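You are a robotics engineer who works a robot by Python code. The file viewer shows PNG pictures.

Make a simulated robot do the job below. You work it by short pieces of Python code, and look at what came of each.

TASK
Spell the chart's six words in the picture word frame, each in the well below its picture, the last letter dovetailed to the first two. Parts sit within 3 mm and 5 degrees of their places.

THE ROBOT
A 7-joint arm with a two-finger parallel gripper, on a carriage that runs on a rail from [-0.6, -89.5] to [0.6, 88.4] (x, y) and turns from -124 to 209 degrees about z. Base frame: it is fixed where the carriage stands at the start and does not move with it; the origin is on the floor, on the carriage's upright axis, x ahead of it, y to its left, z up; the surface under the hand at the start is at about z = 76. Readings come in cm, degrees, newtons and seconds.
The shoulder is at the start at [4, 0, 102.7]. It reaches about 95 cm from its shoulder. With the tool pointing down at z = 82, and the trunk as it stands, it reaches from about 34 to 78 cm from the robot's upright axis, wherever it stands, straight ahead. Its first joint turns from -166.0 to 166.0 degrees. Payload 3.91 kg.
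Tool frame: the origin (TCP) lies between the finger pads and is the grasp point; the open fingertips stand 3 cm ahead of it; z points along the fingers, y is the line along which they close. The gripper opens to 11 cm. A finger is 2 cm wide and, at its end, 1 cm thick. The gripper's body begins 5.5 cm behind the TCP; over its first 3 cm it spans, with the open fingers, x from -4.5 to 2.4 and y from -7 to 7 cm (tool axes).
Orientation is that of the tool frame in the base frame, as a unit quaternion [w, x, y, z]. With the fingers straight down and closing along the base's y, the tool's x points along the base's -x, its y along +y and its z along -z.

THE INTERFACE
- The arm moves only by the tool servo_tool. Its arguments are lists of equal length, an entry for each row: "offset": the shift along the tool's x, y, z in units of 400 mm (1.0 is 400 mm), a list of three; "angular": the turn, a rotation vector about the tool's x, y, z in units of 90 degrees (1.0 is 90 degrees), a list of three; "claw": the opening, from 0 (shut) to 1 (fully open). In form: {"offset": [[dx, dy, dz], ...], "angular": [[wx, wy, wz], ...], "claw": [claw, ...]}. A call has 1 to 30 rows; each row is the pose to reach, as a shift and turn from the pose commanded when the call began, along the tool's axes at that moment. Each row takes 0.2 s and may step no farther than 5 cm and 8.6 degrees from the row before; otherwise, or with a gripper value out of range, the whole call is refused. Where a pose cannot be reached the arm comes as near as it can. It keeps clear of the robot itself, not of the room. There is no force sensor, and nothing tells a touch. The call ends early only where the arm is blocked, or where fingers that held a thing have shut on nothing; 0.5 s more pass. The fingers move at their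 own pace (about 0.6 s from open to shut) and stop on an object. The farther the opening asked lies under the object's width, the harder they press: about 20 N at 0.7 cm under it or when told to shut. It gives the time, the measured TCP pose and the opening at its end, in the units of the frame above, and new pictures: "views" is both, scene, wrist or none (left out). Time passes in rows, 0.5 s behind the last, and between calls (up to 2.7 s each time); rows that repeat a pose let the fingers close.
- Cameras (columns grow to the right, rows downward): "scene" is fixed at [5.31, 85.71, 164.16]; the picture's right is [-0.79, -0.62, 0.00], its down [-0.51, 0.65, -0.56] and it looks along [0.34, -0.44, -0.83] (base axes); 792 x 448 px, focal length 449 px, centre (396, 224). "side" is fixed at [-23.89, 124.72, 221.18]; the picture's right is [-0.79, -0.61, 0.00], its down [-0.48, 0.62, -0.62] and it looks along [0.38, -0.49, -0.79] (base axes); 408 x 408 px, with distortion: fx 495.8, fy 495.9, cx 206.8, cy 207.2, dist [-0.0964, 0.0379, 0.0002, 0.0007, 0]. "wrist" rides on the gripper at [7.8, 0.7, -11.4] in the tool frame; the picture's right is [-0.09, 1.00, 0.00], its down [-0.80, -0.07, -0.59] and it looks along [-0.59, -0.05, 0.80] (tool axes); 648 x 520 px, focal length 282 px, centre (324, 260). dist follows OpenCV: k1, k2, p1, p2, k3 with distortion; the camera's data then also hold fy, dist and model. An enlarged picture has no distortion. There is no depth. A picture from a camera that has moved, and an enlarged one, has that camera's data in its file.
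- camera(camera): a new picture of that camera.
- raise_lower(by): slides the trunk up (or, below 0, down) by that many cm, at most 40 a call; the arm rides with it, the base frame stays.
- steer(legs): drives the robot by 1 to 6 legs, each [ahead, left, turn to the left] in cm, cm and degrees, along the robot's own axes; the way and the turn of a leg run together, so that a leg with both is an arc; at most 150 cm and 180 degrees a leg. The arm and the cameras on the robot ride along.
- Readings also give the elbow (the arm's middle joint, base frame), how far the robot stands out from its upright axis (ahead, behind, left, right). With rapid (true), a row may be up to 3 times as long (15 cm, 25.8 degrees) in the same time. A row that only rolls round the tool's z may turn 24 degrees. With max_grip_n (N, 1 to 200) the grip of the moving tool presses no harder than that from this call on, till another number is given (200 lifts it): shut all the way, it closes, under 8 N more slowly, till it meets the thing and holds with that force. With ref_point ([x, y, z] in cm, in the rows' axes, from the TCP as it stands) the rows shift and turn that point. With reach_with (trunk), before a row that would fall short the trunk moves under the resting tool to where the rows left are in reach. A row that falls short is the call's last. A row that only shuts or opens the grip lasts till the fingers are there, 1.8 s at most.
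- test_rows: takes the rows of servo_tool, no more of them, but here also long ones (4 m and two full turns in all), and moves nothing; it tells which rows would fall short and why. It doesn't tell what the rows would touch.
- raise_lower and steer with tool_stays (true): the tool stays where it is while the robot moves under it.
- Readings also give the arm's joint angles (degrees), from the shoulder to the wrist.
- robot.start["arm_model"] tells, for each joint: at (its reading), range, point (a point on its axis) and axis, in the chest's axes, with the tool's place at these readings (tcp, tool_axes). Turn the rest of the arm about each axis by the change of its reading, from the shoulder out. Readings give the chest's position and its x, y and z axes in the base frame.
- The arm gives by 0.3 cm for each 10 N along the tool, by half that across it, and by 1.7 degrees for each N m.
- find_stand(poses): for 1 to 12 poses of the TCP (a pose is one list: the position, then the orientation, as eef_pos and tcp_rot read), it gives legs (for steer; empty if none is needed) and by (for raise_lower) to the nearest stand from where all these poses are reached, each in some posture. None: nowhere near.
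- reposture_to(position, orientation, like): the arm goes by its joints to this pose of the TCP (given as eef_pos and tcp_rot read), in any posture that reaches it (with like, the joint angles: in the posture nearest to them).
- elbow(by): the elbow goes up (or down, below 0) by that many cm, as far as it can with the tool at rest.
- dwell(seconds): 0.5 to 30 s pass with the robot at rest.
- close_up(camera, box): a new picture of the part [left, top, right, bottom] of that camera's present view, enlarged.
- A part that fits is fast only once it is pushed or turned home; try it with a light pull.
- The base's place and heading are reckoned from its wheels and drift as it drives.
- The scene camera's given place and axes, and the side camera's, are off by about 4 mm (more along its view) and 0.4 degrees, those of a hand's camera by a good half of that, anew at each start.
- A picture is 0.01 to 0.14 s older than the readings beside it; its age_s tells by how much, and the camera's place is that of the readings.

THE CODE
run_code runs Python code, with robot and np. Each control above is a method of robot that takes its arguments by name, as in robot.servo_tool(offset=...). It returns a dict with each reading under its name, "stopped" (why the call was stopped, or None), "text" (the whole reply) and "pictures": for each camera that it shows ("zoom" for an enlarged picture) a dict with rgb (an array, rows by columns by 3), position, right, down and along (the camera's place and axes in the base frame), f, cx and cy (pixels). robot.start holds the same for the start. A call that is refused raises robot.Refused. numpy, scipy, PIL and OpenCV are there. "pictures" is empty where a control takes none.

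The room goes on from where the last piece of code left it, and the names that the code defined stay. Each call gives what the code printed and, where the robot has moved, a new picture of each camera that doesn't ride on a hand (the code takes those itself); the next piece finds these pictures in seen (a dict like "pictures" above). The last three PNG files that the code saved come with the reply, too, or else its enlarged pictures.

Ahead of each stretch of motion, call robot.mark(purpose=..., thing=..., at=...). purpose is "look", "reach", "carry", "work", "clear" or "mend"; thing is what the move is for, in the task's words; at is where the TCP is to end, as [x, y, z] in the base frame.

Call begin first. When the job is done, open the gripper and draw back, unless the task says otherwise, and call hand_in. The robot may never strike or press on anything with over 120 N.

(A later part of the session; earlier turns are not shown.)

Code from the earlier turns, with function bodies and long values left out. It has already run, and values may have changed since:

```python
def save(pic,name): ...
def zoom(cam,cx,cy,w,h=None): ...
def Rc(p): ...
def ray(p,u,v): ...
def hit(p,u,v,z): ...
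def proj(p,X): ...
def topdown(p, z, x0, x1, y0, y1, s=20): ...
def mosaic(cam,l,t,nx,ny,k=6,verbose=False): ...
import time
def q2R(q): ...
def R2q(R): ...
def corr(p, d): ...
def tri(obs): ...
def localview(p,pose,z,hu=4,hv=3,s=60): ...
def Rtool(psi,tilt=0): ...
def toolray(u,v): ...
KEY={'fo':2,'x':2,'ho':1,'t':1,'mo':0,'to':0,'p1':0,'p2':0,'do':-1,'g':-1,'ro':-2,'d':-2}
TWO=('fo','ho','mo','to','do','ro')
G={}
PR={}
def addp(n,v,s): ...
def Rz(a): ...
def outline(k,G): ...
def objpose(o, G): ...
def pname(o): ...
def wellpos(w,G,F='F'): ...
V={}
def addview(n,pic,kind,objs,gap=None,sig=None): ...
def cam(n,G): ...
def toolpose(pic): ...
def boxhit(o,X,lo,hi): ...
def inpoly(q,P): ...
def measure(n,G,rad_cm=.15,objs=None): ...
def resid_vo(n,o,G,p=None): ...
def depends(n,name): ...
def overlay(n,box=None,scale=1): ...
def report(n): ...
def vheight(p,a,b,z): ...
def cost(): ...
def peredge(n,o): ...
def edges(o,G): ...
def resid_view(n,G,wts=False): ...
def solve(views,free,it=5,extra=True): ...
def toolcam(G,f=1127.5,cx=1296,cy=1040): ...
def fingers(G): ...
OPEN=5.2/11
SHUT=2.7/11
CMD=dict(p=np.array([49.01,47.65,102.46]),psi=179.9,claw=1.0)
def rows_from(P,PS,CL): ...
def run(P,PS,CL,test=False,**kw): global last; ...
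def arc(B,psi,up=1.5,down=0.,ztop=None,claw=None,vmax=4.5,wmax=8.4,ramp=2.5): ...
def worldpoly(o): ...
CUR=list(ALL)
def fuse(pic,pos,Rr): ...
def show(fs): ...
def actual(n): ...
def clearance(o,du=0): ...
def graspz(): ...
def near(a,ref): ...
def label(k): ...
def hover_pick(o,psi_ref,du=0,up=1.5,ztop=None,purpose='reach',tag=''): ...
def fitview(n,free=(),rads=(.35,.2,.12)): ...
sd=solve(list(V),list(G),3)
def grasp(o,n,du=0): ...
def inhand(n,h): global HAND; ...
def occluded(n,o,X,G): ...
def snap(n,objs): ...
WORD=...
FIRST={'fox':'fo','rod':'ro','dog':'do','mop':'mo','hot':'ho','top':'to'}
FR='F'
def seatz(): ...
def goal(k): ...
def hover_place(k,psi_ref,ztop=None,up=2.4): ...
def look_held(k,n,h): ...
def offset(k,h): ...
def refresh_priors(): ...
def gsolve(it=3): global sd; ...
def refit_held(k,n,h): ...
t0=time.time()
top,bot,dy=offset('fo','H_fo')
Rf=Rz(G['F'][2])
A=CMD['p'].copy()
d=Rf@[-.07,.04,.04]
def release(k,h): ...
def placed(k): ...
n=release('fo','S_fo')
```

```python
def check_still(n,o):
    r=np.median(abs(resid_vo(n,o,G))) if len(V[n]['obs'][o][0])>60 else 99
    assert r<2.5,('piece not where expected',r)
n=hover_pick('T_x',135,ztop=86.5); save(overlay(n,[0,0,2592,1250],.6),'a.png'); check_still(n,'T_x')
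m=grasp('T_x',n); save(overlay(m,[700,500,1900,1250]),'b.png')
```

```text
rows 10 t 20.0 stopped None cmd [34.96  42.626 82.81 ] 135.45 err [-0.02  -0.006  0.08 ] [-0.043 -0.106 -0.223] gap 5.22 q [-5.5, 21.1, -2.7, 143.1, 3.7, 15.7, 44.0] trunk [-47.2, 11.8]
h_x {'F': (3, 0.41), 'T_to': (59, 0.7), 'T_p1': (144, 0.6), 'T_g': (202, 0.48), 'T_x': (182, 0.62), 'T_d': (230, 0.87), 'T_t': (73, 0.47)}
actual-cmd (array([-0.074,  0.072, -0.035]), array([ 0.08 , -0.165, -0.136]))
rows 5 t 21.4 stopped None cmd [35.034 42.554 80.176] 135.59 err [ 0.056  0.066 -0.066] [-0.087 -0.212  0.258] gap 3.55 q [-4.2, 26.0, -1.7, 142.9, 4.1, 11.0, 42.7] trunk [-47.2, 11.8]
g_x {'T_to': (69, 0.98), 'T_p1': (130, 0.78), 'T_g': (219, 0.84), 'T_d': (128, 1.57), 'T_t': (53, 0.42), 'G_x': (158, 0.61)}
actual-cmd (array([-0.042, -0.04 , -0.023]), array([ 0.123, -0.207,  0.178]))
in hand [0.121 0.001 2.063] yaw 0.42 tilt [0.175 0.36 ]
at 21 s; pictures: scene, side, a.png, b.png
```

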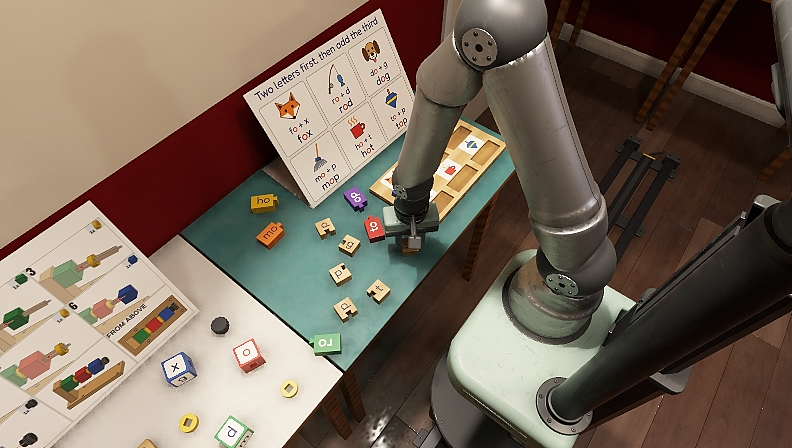

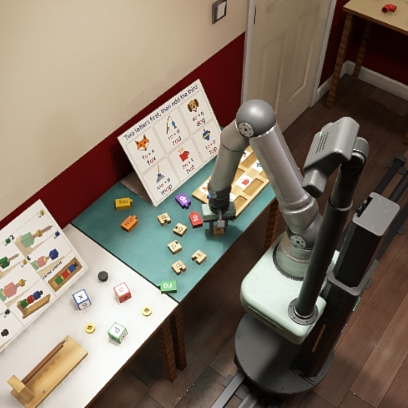

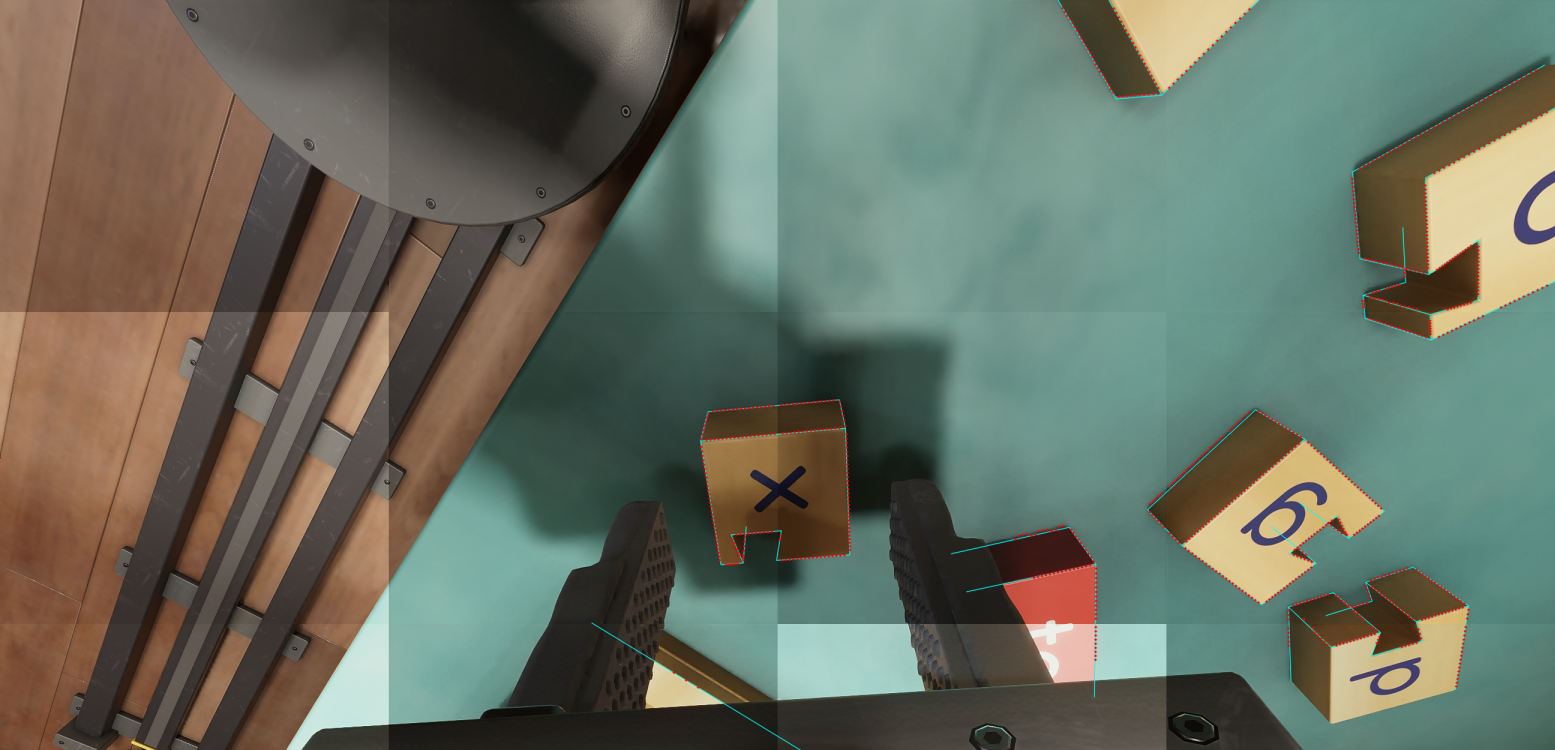

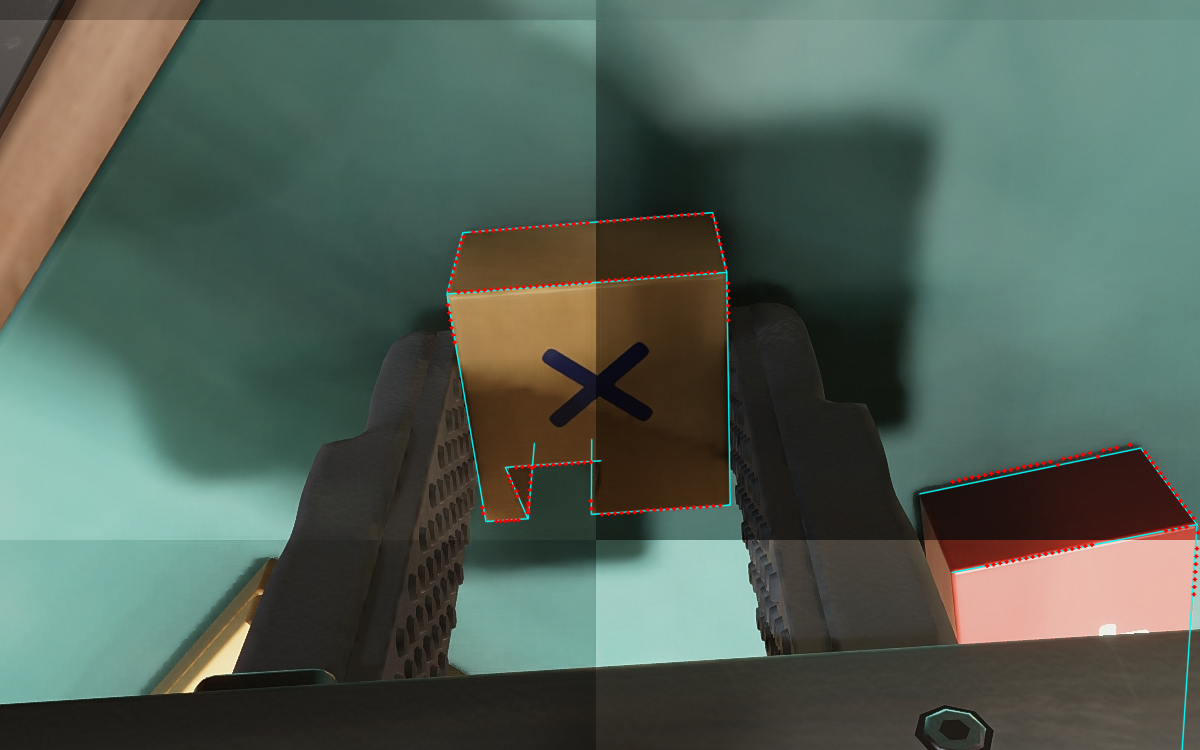

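```python
GAP=.055
def goal(k,verbose=False):
    c=wellpos(WORD[k],G,FR); yaw=G[FR][2]; R=Rz(yaw)
    if k in TWO: c=c+R@[-1.84,0,0]
    else:
        a=G['P_'+FIRST[WORD[k]]]; ky=KEY[k]*G['key'][0]
        tab=np.array([a[0],a[1],c[2]])+Rz(a[2])@[2.595+.45,ky,0]
        l=R.T@(tab-c)+[1.8-.45+GAP,-ky,0]
        if verbose: print('dovetail place in well: u',round(l[0],3),'(wall at 2.71) v',round(l[1],3),'yaw',round(a[2]-yaw,2))
        c=c+R@l; yaw=(yaw+a[2])/2
    c[2]=seatz(); return c,yaw
gsolve(); show(['zt','H','A','B','F','Fd','dep','he','tip']); placed('fo'); goal('x',True)
PR['G_x'][0][3]=G['zt'][0]+G['H'][0]; solve(['g_x'],['v_g_x','G_x'],3,False); inhand('g_x','G_x')
n=hover_place('x',270,ztop=87.5,up=3.); offset('x','H_x'); save(overlay(n,[0,0,2592,1250],.6),'a.png')
gsolve(); show(['zt','H','A','B','F','Fd','dep','he','tip']); refit_held('x',n,'H_x'); report(n); placed('fo'); goal('x',True); offset('x','H_x'); save(overlay(n,[900,600,1700,1200],1.5),'b.png')
```

```text
zt [75.959] [0.097]
H [2.15] [0.006]
A [5.159 3.569 0.381 0.6   0.903] [0.009 0.007 0.006 0.005 0.004]
B [3.584 3.584 0.466 0.68  0.91 ] [0.006 0.006 0.003 0.003 0.003]
F [ 40.579  18.612 -90.474] [0.04  0.052 0.073]
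Fd [ 9.045  3.81  10.812  8.81   1.749  6.019  4.615  4.421] [0.016 0.007 0.018 0.014 0.01  0.011 0.008 0.008]
dep [0.754] [0.031]
he [ 0.025  0.083 -0.017  0.003 -0.005 -0.001] [0.015 0.049 0.076 0.001 0.001 0.001]
tip [0.953 3.012 0.074] [0.015 0.076 0.021]
fo in well: u -1.754 v -0.051 yaw -0.01
dovetail place in well: u 2.696 (wall at 2.71) v -0.051 yaw -0.01
in hand [0.141 0.001 2.031] yaw 0.44 tilt [0.157 0.311]
rows 21 t 26.1 stopped None cmd [45.001 26.834 83.856] 269.96 err [0.029 0.026 0.084] [-0.081  0.081  0.037] gap 3.55 q [41.7, 32.5, 26.8, 120.8, -27.0, 32.5, -85.4] trunk [-47.2, 11.8]
a_x {'F': (684, 0.54), 'P_fo': (31, 0.54), 'H_x': (166, 0.65)}
actual-cmd (array([0.003, 0.051, 0.016]), array([-0.054,  0.02 ,  0.031]))
offset from goal (u,v,z): top [-0.063  0.009  2.735] bottom [-0.059  0.02 ] yaw -0.3 tilt [-0.12 -0.3 ]
zt [76.] [0.091]
H [2.148] [0.006]
A [5.153 3.566 0.381 0.599 0.902] [0.008 0.006 0.006 0.005 0.004]
B [3.58  3.58  0.465 0.679 0.909] [0.005 0.005 0.003 0.003 0.002]
F [ 40.584  18.652 -90.468] [0.035 0.039 0.068]
Fd [ 9.036  3.807 10.8    8.801  1.748  6.011  4.609  4.415] [0.013 0.006 0.015 0.012 0.01  0.009 0.007 0.006]
dep [0.745] [0.029]
he [ 0.027  0.08  -0.036  0.003 -0.005 -0.002] [0.015 0.049 0.074 0.001 0.001 0.001]
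tip [0.954 3.014 0.081] [0.015 0.076 0.02 ]
in hand [0.159 0.004 2.001] yaw 0.44 tilt [0.161 0.317]
a_x {'F': (684, 0.48), 'P_fo': (31, 0.55), 'H_x': (166, 0.64)}
fo in well: u -1.757 v -0.052 yaw 0.01
dovetail place in well: u 2.693 (wall at 2.71) v -0.052 yaw 0.01
offset from goal (u,v,z): top [-0.06   0.008  2.727] bottom [-0.057  0.02 ] yaw -0.31 tilt [-0.1   -0.303]
at 26 s; pictures: scene, side, a.png, b.png
```

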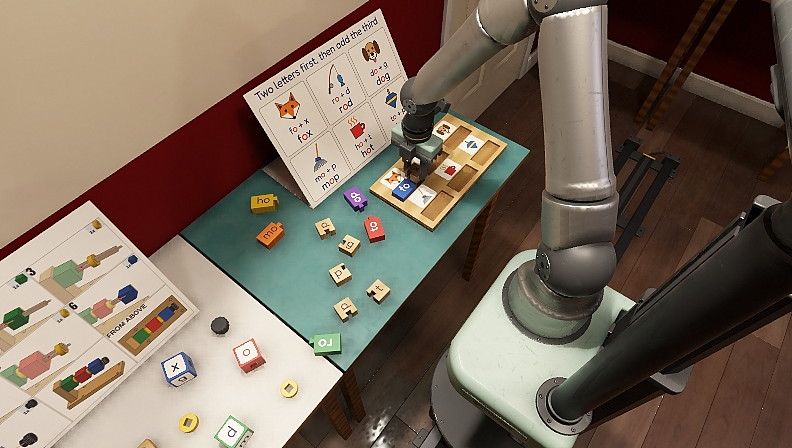

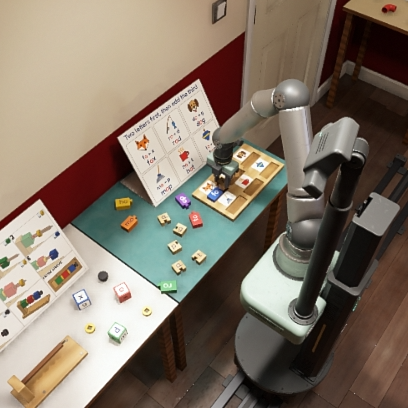

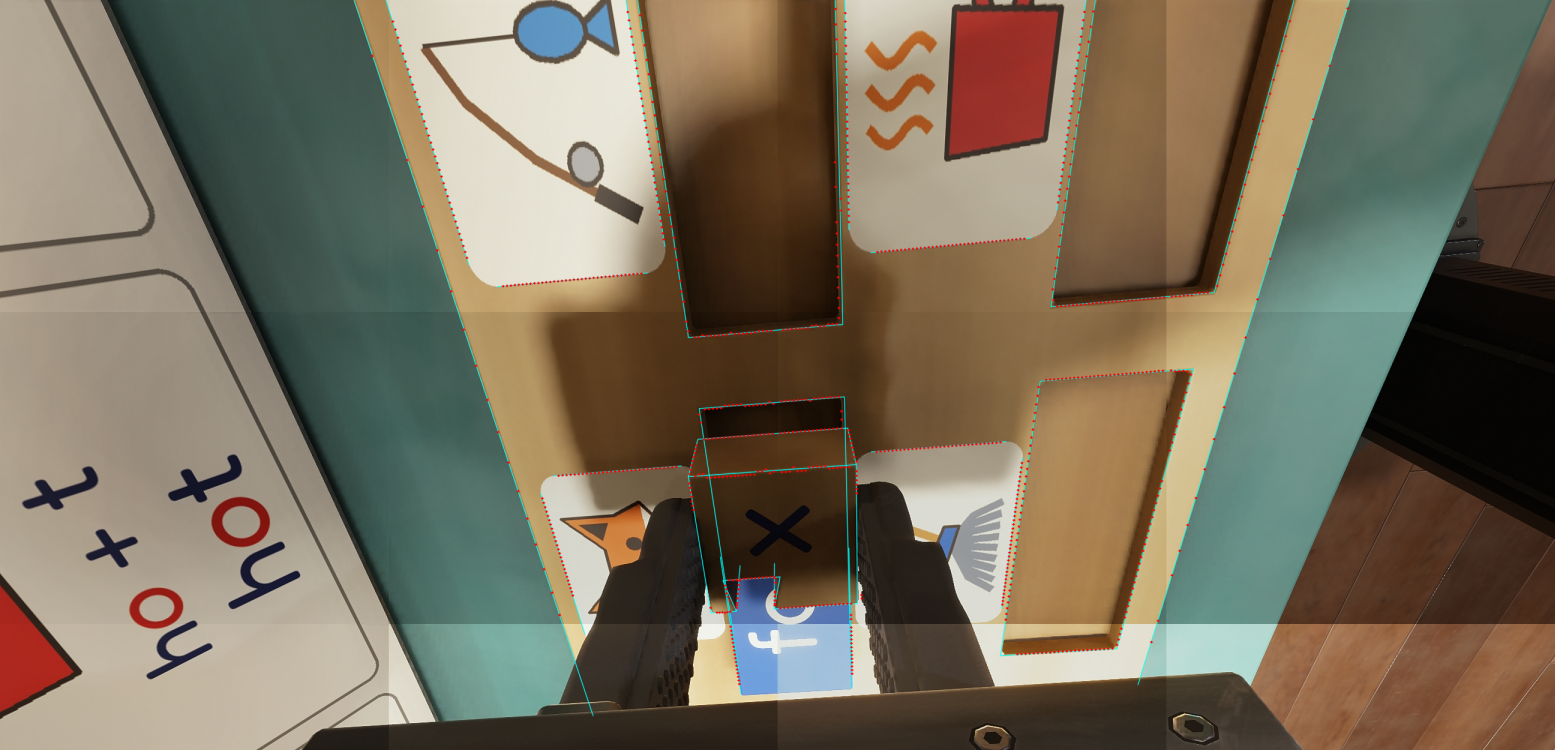

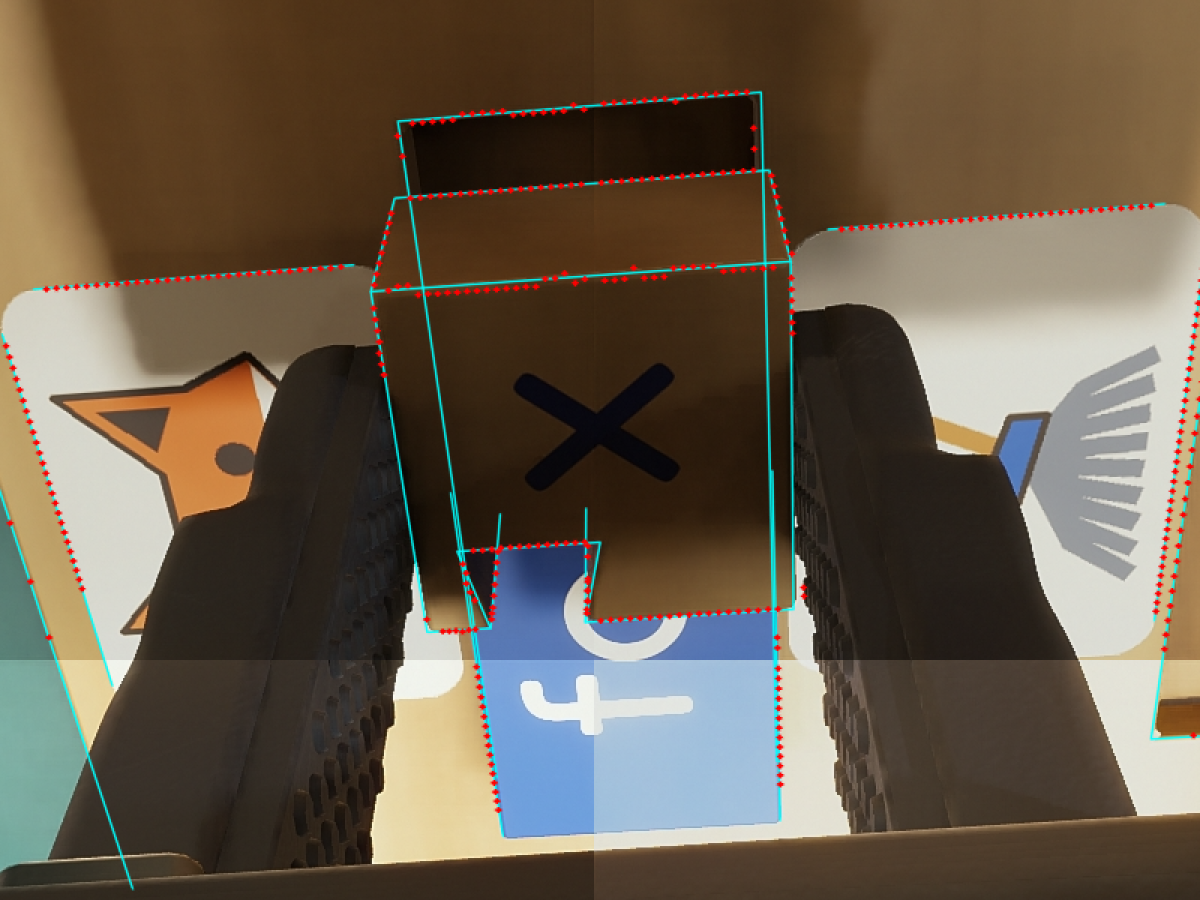

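```python
_boxhit=boxhit
def boxhit(o,X,lo,hi):
    if hi[0]==2.45: hi=[2.33,7.2,-5.5]
    return _boxhit(o,X,lo,hi)
fitview('a_x',['H_x'],(.12,)); print(peredge('a_x','P_fo')[:8])
def step(k,h,zs,gain=1.,extra=(0,0)):
    top,bot,dy=offset(k,h); Rf=Rz(G[FR][2]); d=Rf@[extra[0]-gain*(top[0]+bot[0])/2,extra[1]-gain*(top[1]+bot[1])/2,0]; A=CMD['p'].copy()
    run([A+d+[0,0,z-top[2]] for z in zs],[CMD['psi']-gain*dy]*len(zs),[SHUT]*len(zs))
step('x','H_x',[2.5,2.33])
n=look_held('x','b_x','H_x_b'); offset('x','H_x_b'); print(peredge('b_x','P_fo')[:8]); save(zoom('scene',412,182,132),'a.png')
```

```text
a_x {'F': (686, 0.44), 'P_fo': (61, 0.88), 'H_x': (166, 0.69)}
actual-cmd (array([0.005, 0.1  , 0.02 ]), array([-0.066,  0.031,  0.031]))
[0.763   nan   nan   nan   nan   nan 0.452 1.271]
offset from goal (u,v,z): top [-0.063  0.01   2.721] bottom [-0.058  0.022] yaw -0.36 tilt [-0.133 -0.305]
rows 2 t 26.9 stopped None cmd [44.985 26.773 83.464] 270.32 err [-0.125  0.217 -0.074] [-0.081 -0.081  0.163] gap 3.55 q [41.5, 33.0, 26.5, 120.9, -27.5, 31.9, -85.6] trunk [-47.2, 11.8]
b_x {'F': (675, 0.51), 'P_fo': (38, 0.63), 'H_x_b': (164, 0.58)}
actual-cmd (array([-0.092,  0.078, -0.022]), array([-0.005, -0.05 ,  0.123]))
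offset from goal (u,v,z): top [ 0.022 -0.102  2.29 ] bottom [ 0.024 -0.089] yaw 0.21 tilt [-0.041 -0.357]
[1.161   nan   nan   nan   nan   nan 0.333   nan]
at 27 s; pictures: scene, side, a.png
```

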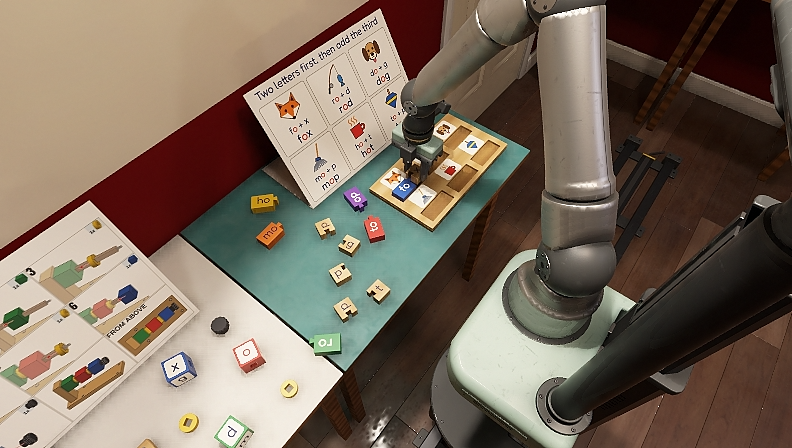

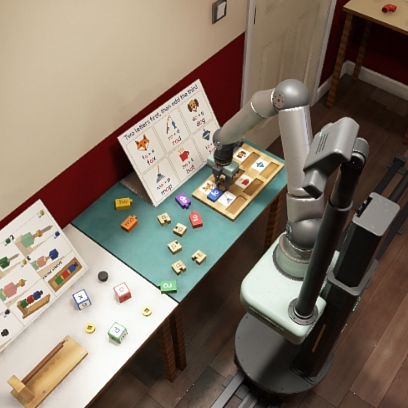

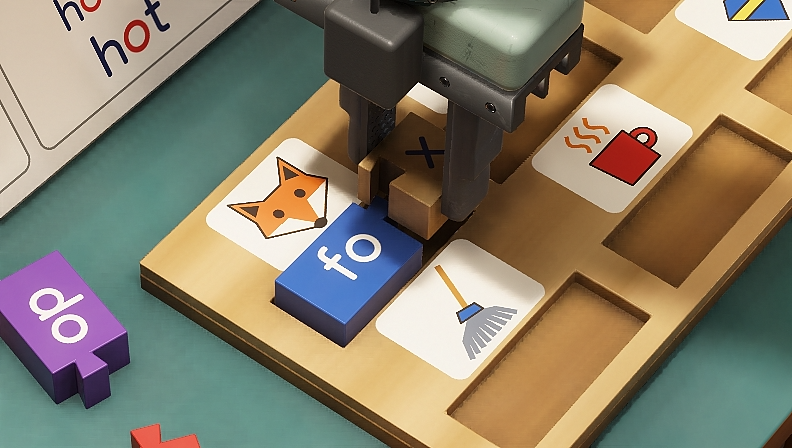

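```python
step('x','H_x_b',[2.26,2.24],gain=.9)
n=look_held('x','c_x','H_x_c'); offset('x','H_x_c'); print(peredge('c_x','P_fo')[:8])
```

```text
offset from goal (u,v,z): top [ 0.022 -0.102  2.29 ] bottom [ 0.024 -0.089] yaw 0.21 tilt [-0.041 -0.357]
rows 2 t 27.3 stopped None cmd [45.071 26.793 83.414] 270.14 err [ 0.069  0.027 -0.024] [-0.162 -0.    -0.056] gap 3.55 q [41.4, 33.1, 26.4, 120.6, -27.4, 32.0, -85.3] trunk [-47.2, 11.8]
c_x {'F': (668, 0.49), 'P_fo': (37, 0.63), 'H_x_c': (165, 0.65)}
actual-cmd (array([-0.001,  0.039,  0.015]), array([-0.052, -0.017,  0.106]))
offset from goal (u,v,z): top [0.046 0.073 2.282] bottom [0.049 0.086] yaw -0.14 tilt [-0.074 -0.34 ]
[0.639   nan   nan   nan   nan   nan 0.616   nan]
at 27 s; pictures: scene, side, 234_zoom.png, 235_zoom.png, 236_zoom.png
```

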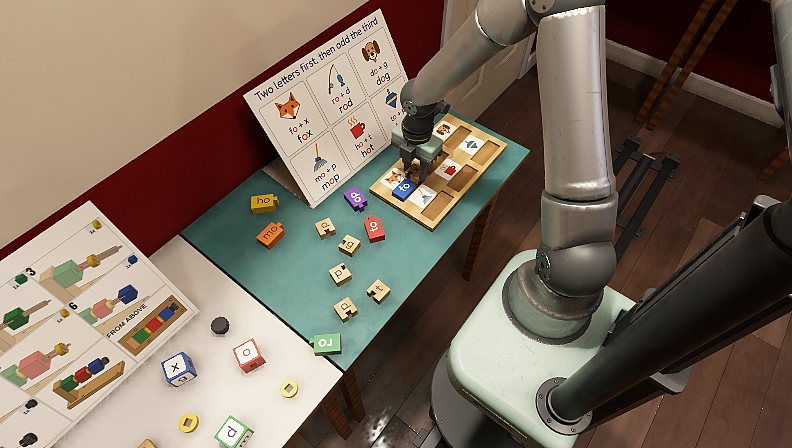

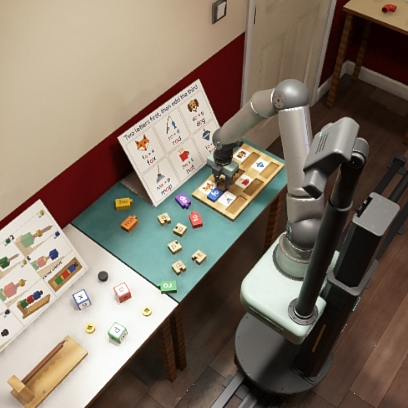

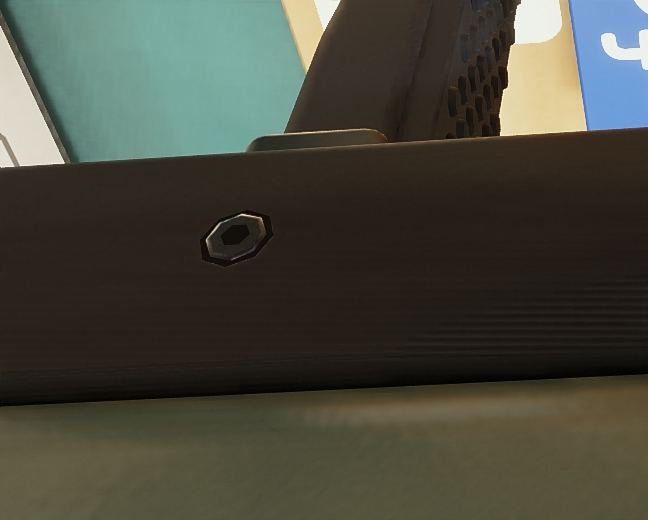

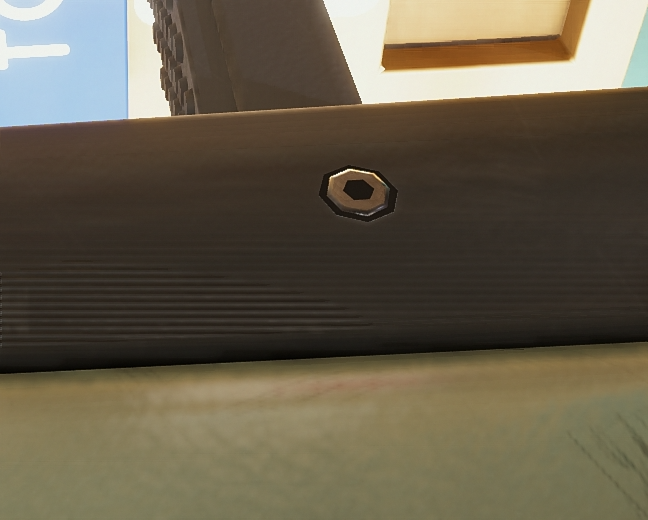

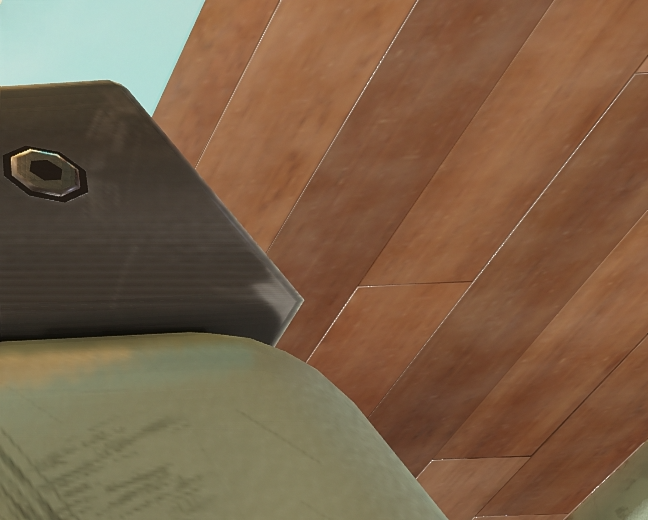

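```python
last=robot.dwell(seconds=.8); print(last['t'],last['eef_pos'],last['joint angles'])
n=look_held('x','d_x','H_x_d'); offset('x','H_x_d'); save(zoom('wrist',322,225,170),'a.png')
for n_ in V:
    if 'cmd' in V[n_]: print(n_,V[n_]['cmd'][0],*actual(n_))
```

```text
28.1 [45.13, 26.82, 83.4] [41.4, 33.1, 26.4, 120.6, -27.4, 32.0, -85.2]
d_x {'F': (667, 0.51), 'P_fo': (37, 0.65), 'H_x_d': (165, 0.65)}
actual-cmd (array([-0.011,  0.038,  0.014]), array([-0.04 ,  0.008, -0.181]))
offset from goal (u,v,z): top [0.045 0.063 2.279] bottom [0.047 0.075] yaw -0.43 tilt [-0.064 -0.318]
h_fo [47.292 65.717 83.6  ] [-0.05   0.03  -0.151] [-0.161 -0.166  0.11 ]
h_fo2 [52.32  59.652 82.722] [-0.004 -0.029 -0.018] [-0.076  0.023  0.228]
g_fo [52.173 59.74  80.114] [-0.07   0.006 -0.089] [ 0.048  0.014 -0.054]
a_fo [45.121 31.285 82.293] [ 0.036 -0.017 -0.039] [-0.126 -0.015 -0.01 ]
b_fo [45.049 31.176 81.943] [-0.027  0.019 -0.08 ] [-0.108  0.001  0.014]
s_fo [45.135 31.205 81.053] [-0.113 -0.096 -0.029] [-0.239 -0.013 -0.033]
r_fo [45.135 31.205 81.053] [-0.072 -0.039 -0.07 ] [-0.295  0.064 -0.044]
h_x [34.96  42.626 82.81 ] [-0.052  0.039 -0.026] [ 0.042 -0.154 -0.143]
g_x [35.034 42.554 80.176] [-0.02  -0.072 -0.009] [ 0.069 -0.195  0.168]
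a_x [45.001 26.834 83.856] [0.005 0.1   0.02 ] [-0.066  0.031  0.031]
b_x [44.985 26.773 83.464] [-0.092  0.078 -0.022] [-0.005 -0.05   0.123]
c_x [45.071 26.793 83.414] [-0.001  0.039  0.015] [-0.052 -0.017  0.106]
d_x [45.071 26.793 83.414] [-0.011  0.038  0.014] [-0.04   0.008 -0.181]
at 28 s; pictures: scene, side, a.png
```

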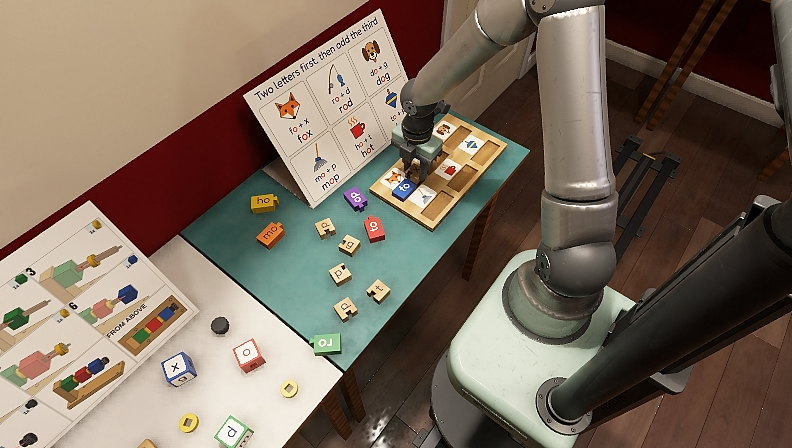

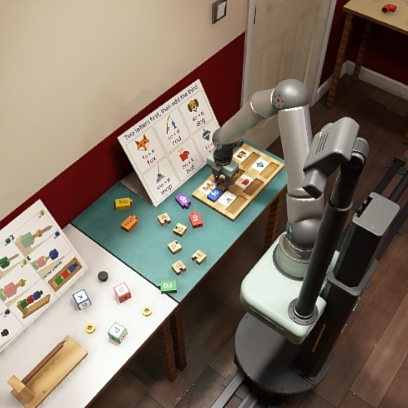

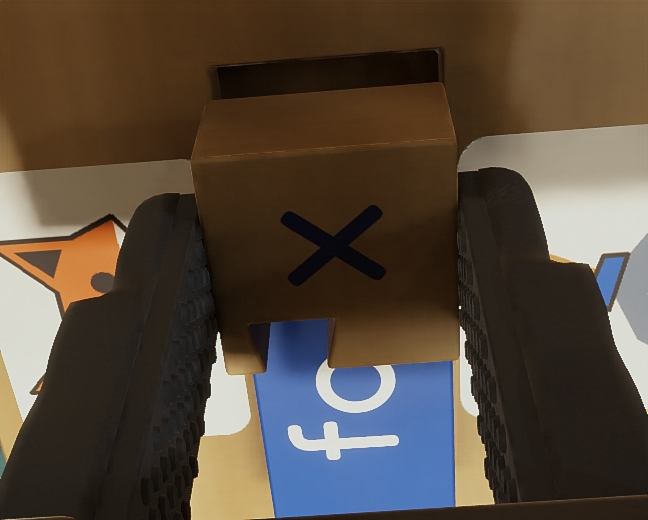

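```python
def rel(duv,zs,dpsi=0):
    A=CMD['p'].copy(); d=Rz(G[FR][2])@[duv[0],duv[1],0]
    run([A+d+[0,0,z] for z in zs],[CMD['psi']+dpsi]*len(zs),[SHUT]*len(zs))
rel((-.01,-.03),[-.1,-.25,-.4],.15)
n=look_held('x','e_x','H_x_e'); offset('x','H_x_e'); inhand(n,'H_x_e'); save(zoom('scene',412,182,132),'a.png')
```

```text
rows 3 t 29.1 stopped None cmd [45.041 26.803 83.014] 270.29 err [-0.051  0.147  0.026] [0.    0.    0.199] gap 3.55 q [41.1, 33.5, 26.1, 120.8, -27.9, 31.5, -85.2] trunk [-47.2, 11.8]
e_x {'F': (677, 0.49), 'P_fo': (36, 0.64), 'H_x_e': (165, 0.91)}
actual-cmd (array([-0.025,  0.07 ,  0.057]), array([-0.011, -0.009,  0.16 ]))
offset from goal (u,v,z): top [0.014 0.022 1.935] bottom [0.009 0.034] yaw -0.01 tilt [ 0.135 -0.306]
in hand [ 0.164 -0.003  1.984] yaw 0.92 tilt [0.144 0.299]
at 29 s; pictures: scene, side, a.png
```

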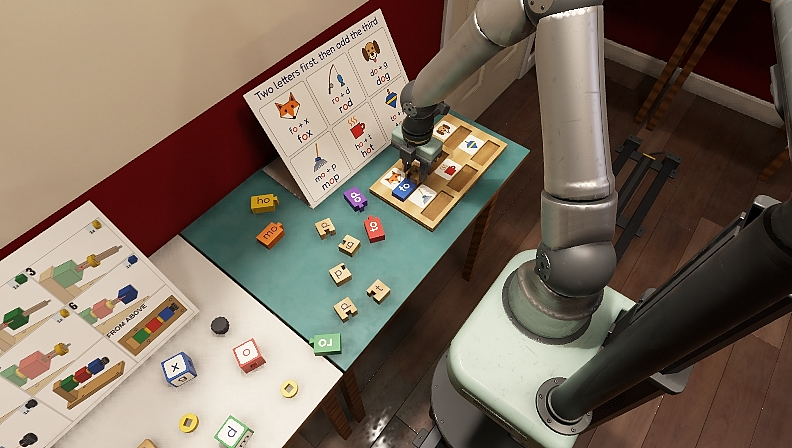

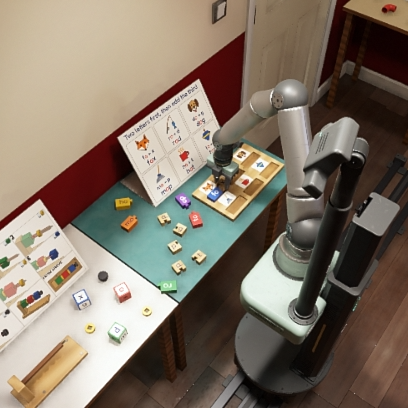

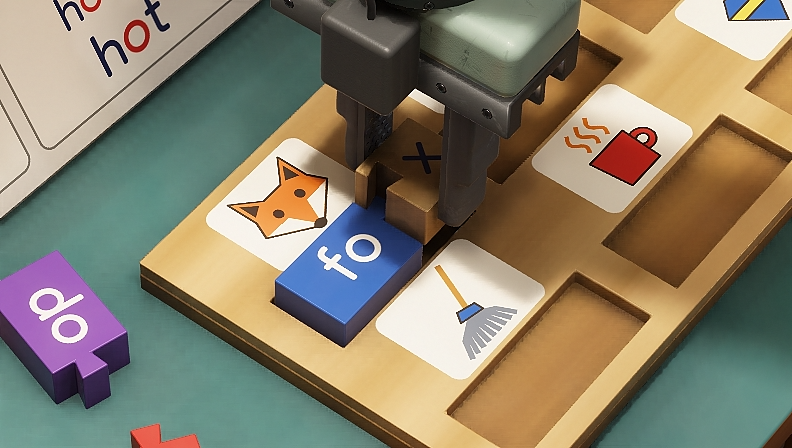

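```python
def inwell(k,h):
    l=Rz(G[FR][2]).T@(objpose(h,G)[0]-wellpos(WORD[k],G,FR)); l[2]=G[h][3]-seatz(); print(k,'held, in well:',l,'yaw',round(G[h][2]-G[FR][2],2),'tilt',G[h][4:]); return l
l=inwell('x','H_x_e')
rel((2.62-l[0],-.01-l[1]),[z-l[2] for z in(1.5,1.0,.75,.5)])
n=look_held('x','f_x','S_x_f'); l=inwell('x','S_x_f'); inhand(n,'S_x_f')
if l[2]<.62:
    rel((0,0),[z-l[2] for z in(.15,-.15)])
    n=look_held('x','s_x','S_x'); l=inwell('x','S_x'); inhand(n,'S_x')
save(zoom('scene',412,182,132),'a.png'); save(zoom('wrist',322,235,150),'b.png')
```

```text
x held, in well: [ 2.707 -0.03   1.935] yaw -0.01 tilt [ 0.135 -0.306]
rows 4 t 30.3 stopped None cmd [45.062 26.89  81.579] 270.29 err [0.068 0.07  0.041] [0.    0.    0.118] gap 3.55 q [39.8, 35.3, 24.6, 120.7, -29.2, 29.7, -84.0] trunk [-47.2, 11.8]
f_x {'F': (585, 0.42), 'P_fo': (34, 1.17), 'S_x_f': (113, 0.53)}
actual-cmd (array([-0.003,  0.036, -0.036]), array([-0.021,  0.014,  0.167]))
x held, in well: [2.675 0.009 0.435] yaw 0.24 tilt [ 0.173 -0.358]
in hand [0.184 0.    1.955] yaw 0.68 tilt [0.19  0.374]
rows 2 t 30.8 stopped None cmd [45.062 26.89  80.994] 270.29 err [-0.002 -0.04   0.056] [ 0.081 -0.081  0.199] gap 3.55 q [39.6, 35.9, 24.3, 120.6, -29.4, 29.3, -83.8] trunk [-47.2, 11.8]
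s_x {'F': (590, 0.47), 'P_fo': (31, 0.91), 'S_x': (63, 0.48)}
actual-cmd (array([-0.053,  0.023,  0.15 ]), array([0.138, 0.018, 0.12 ]))
x held, in well: [ 2.695 -0.045  0.049] yaw 0.3 tilt [ 0.328 -0.355]
in hand [0.196 0.004 1.941] yaw 0.57 tilt [0.187 0.374]
at 31 s; pictures: scene, side, a.png, b.png
```

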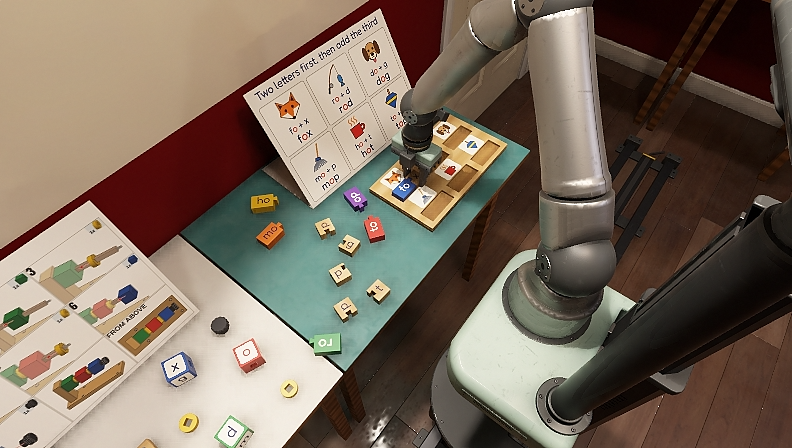

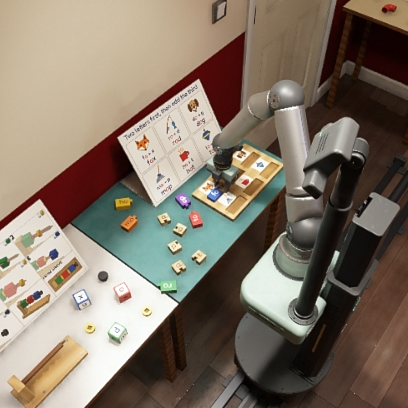

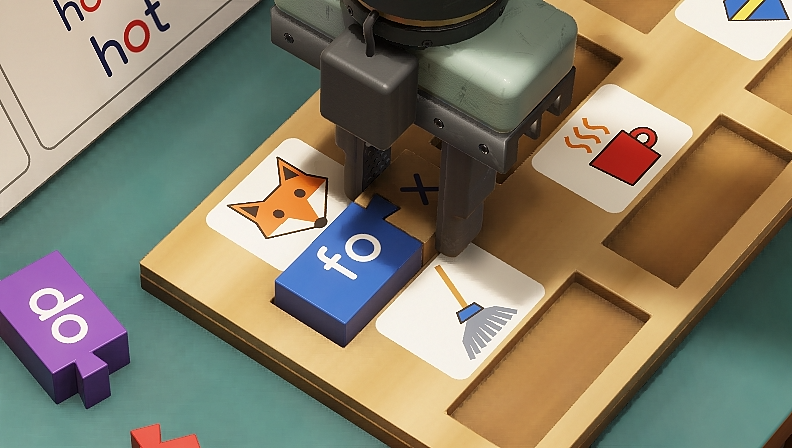

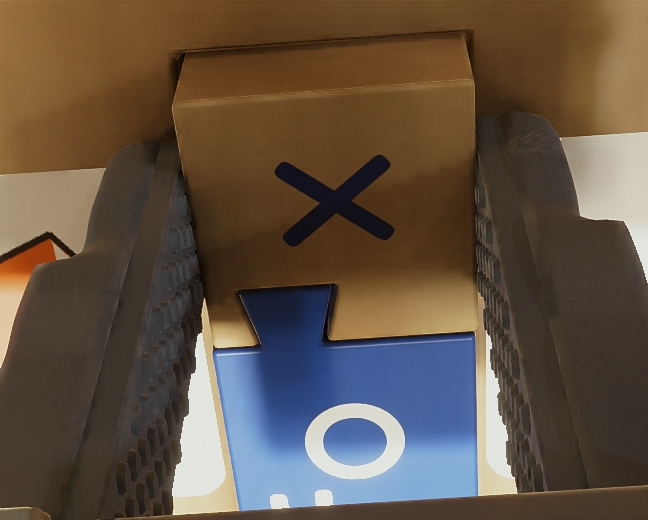

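```python
n=release('x','S_x'); placed('fo')
BIAS=np.array([-.03,0,-.04])
n=hover_pick('T_ro',222,ztop=87.5); save(overlay(n,[0,0,2592,1250],.5),'a.png')
print(solve([n,'S0','h_fo'],['v_'+n,'T_ro'],3,False)); report(n); check_still(n,'T_ro')
m=grasp('T_ro',n); save(overlay(m,[700,500,1900,1250],.7),'b.png')
```

```text
rows 1 t 31.4 stopped None cmd [45.062 26.89  80.994] 270.29 err [ 0.008 -0.03  -0.104] [ 0.081 -0.081  0.199] gap 5.23 q [39.5, 36.2, 24.1, 120.6, -29.6, 29.1, -83.7] trunk [-47.2, 11.8]
r_x {'F': (509, 0.46), 'P_fo': (24, 0.42), 'P_x': (75, 0.41)}
actual-cmd (array([-0.055,  0.012, -0.074]), array([0.14 , 0.094, 0.11 ]))
x in well: u 2.679 v -0.044 yaw 0.48
fo in well: u -1.757 v -0.052 yaw 0.01
rows 14 t 34.7 stopped None cmd [34.216 70.577 82.854] 222.3 err [0.184 0.073 0.016] [-0.041  0.107  0.157] gap 5.23 q [-30.7, 31.0, 16.3, 122.7, -17.4, 28.7, 17.6] trunk [-47.2, 11.8]
h_ro {'T_ho': (23, 2.1), 'T_mo': (77, 0.44), 'T_ro': (208, 0.87), 'T_d': (248, 0.58), 'T_t': (193, 0.49), 'T_p2': (226, 0.36)}
actual-cmd (array([0.086, 0.068, 0.092]), array([-0.087,  0.197,  0.148]))
{'v_h_ro': array([0.012, 0.012, 0.012, 0.001, 0.001, 0.   ]), 'T_ro': array([0.004, 0.004, 0.099])}
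h_ro {'T_ho': (23, 2.11), 'T_mo': (77, 0.44), 'T_ro': (208, 0.83), 'T_d': (248, 0.57), 'T_t': (193, 0.51), 'T_p2': (226, 0.37)}
rows 5 t 36.1 stopped None cmd [34.102 70.506 80.123] 222.25 err [-0.092  0.024 -0.003] [ 0.189 -0.172  0.31 ] gap 3.52 q [-32.8, 34.3, 13.9, 123.4, -19.3, 24.1, 19.4] trunk [-47.2, 11.8]
g_ro {'T_mo': (45, 0.5), 'T_d': (180, 0.54), 'T_t': (215, 1.11), 'T_p2': (264, 0.45), 'G_ro': (178, 0.6)}
actual-cmd (array([-0.058,  0.031,  0.022]), array([ 0.212, -0.103,  0.27 ]))
in hand [-0.097 -0.006  1.979] yaw -179.97 tilt [-0.305  0.173]
at 36 s; pictures: scene, side, a.png, b.png
```

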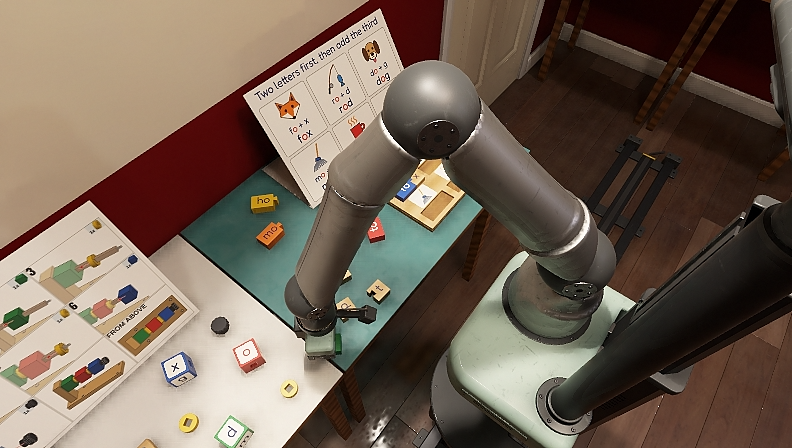

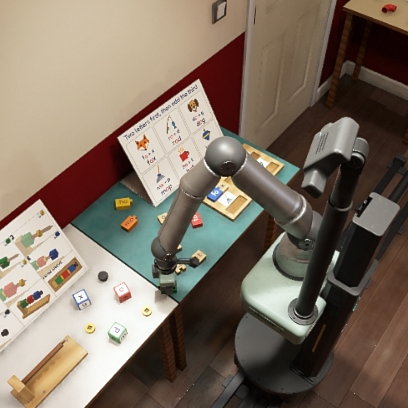

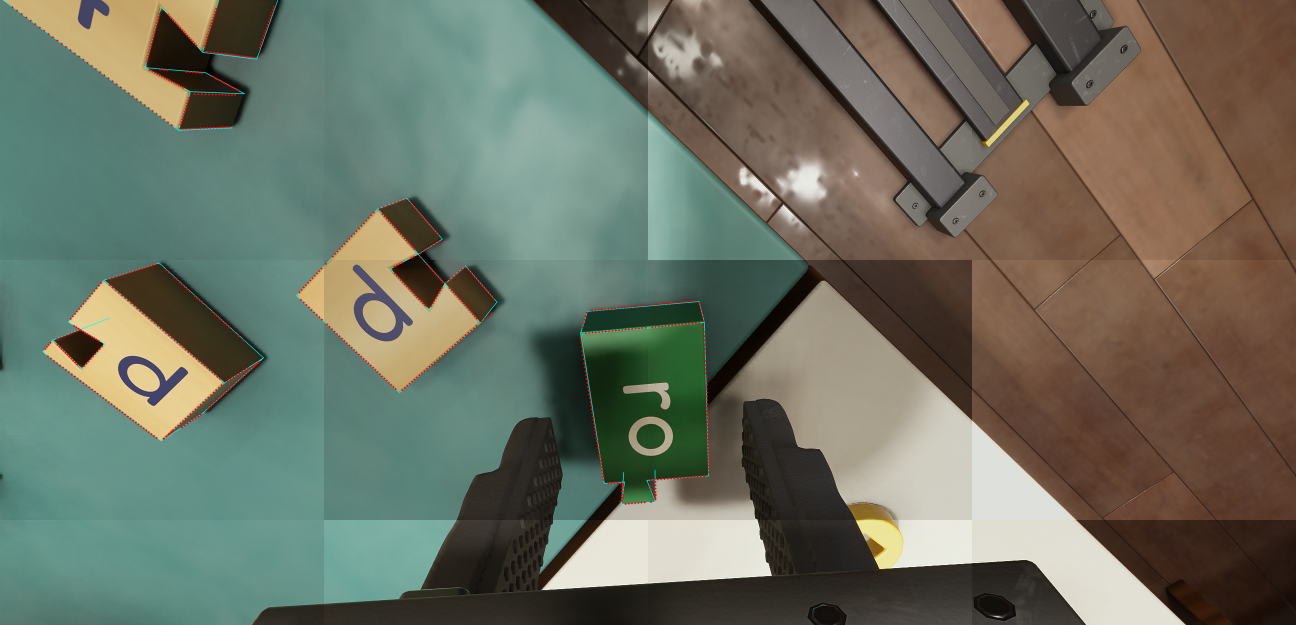

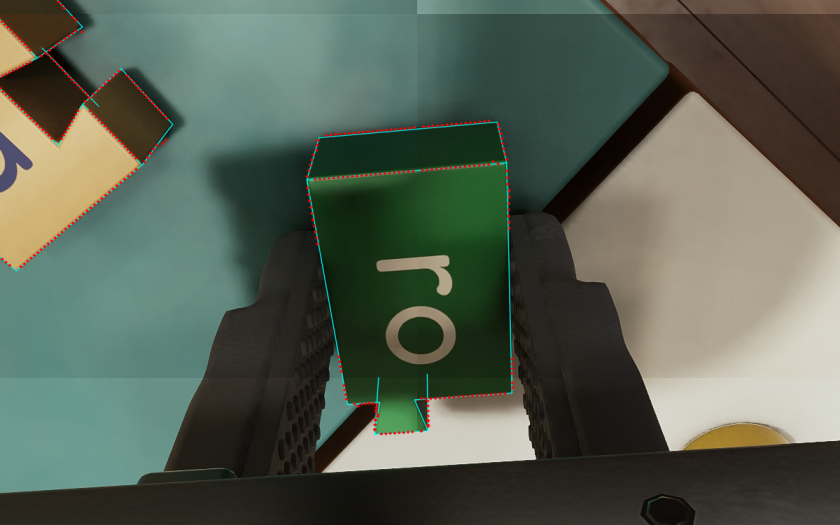

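```python
def epred(psi): return np.array([-.04,.02-.035*np.sin(np.radians(psi)),-.03])
def hover_place(k,psi_ref,ztop=88.5,up=2.8):
    c,yaw=goal(k); h=1.05 if k in TWO else 2.45
    if k in TWO: c=c+Rz(yaw)@[.04,0,0]
    hy=np.degrees(np.arctan2(HAND[1][1,0],HAND[1][0,0])); psi=near(yaw+hy,psi_ref)
    B=c-Rtool(psi)@HAND[0]; E=B+[0,0,h]-epred(psi)
    path=arc(E+[0,0,.2],psi,up=up,down=1.7 if k in TWO else .7,ztop=ztop)
    path[0].append(E); path[1].append(psi); path[2].append(SHUT)
    chunks=[tuple(x[i:i+30] for x in path) for i in range(0,len(path[0]),30)]
    t=run(*chunks[0],test=True); assert 'every row' in t,t
    robot.mark(purpose='carry',thing=label(k)+' to the '+WORD[k]+' well',at=[float(v) for v in B])
    for ch in chunks: run(*ch)
    n=look_held(k,'a_'+k,'H_'+k); offset(k,'H_'+k); return n
def sane(n,h):
    for o,lim in((FR,150),(h,50)):
        assert len(V[n]['obs'][o][0])>lim and np.median(abs(resid_vo(n,o,G)))<1.6,('poor fit',o)
n=hover_place('ro',90); save(overlay(n,[0,0,2592,1250],.6),'a.png')
```

```text
rows 22 t 40.8 stopped None cmd [45.046 20.528 82.211] 89.56 err [ 0.034  0.012 -0.091] [-0.081 -0.081 -0.046] gap 3.52 q [13.3, 35.1, -16.1, 116.2, 17.9, 30.8, 48.2] trunk [-47.2, 11.8]
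a_ro {'F': (604, 0.39), 'P_fo': (19, 1.46), 'P_x': (116, 1.57), 'H_ro': (175, 0.61)}
actual-cmd (array([-0.059, -0.002, -0.044]), array([-0.188, -0.094,  0.028]))
offset from goal (u,v,z): top [ 0.012 -0.012  1.069] bottom [-0.    -0.016] yaw -0.12 tilt [0.333 0.098]
at 41 s; pictures: scene, side, a.png
```

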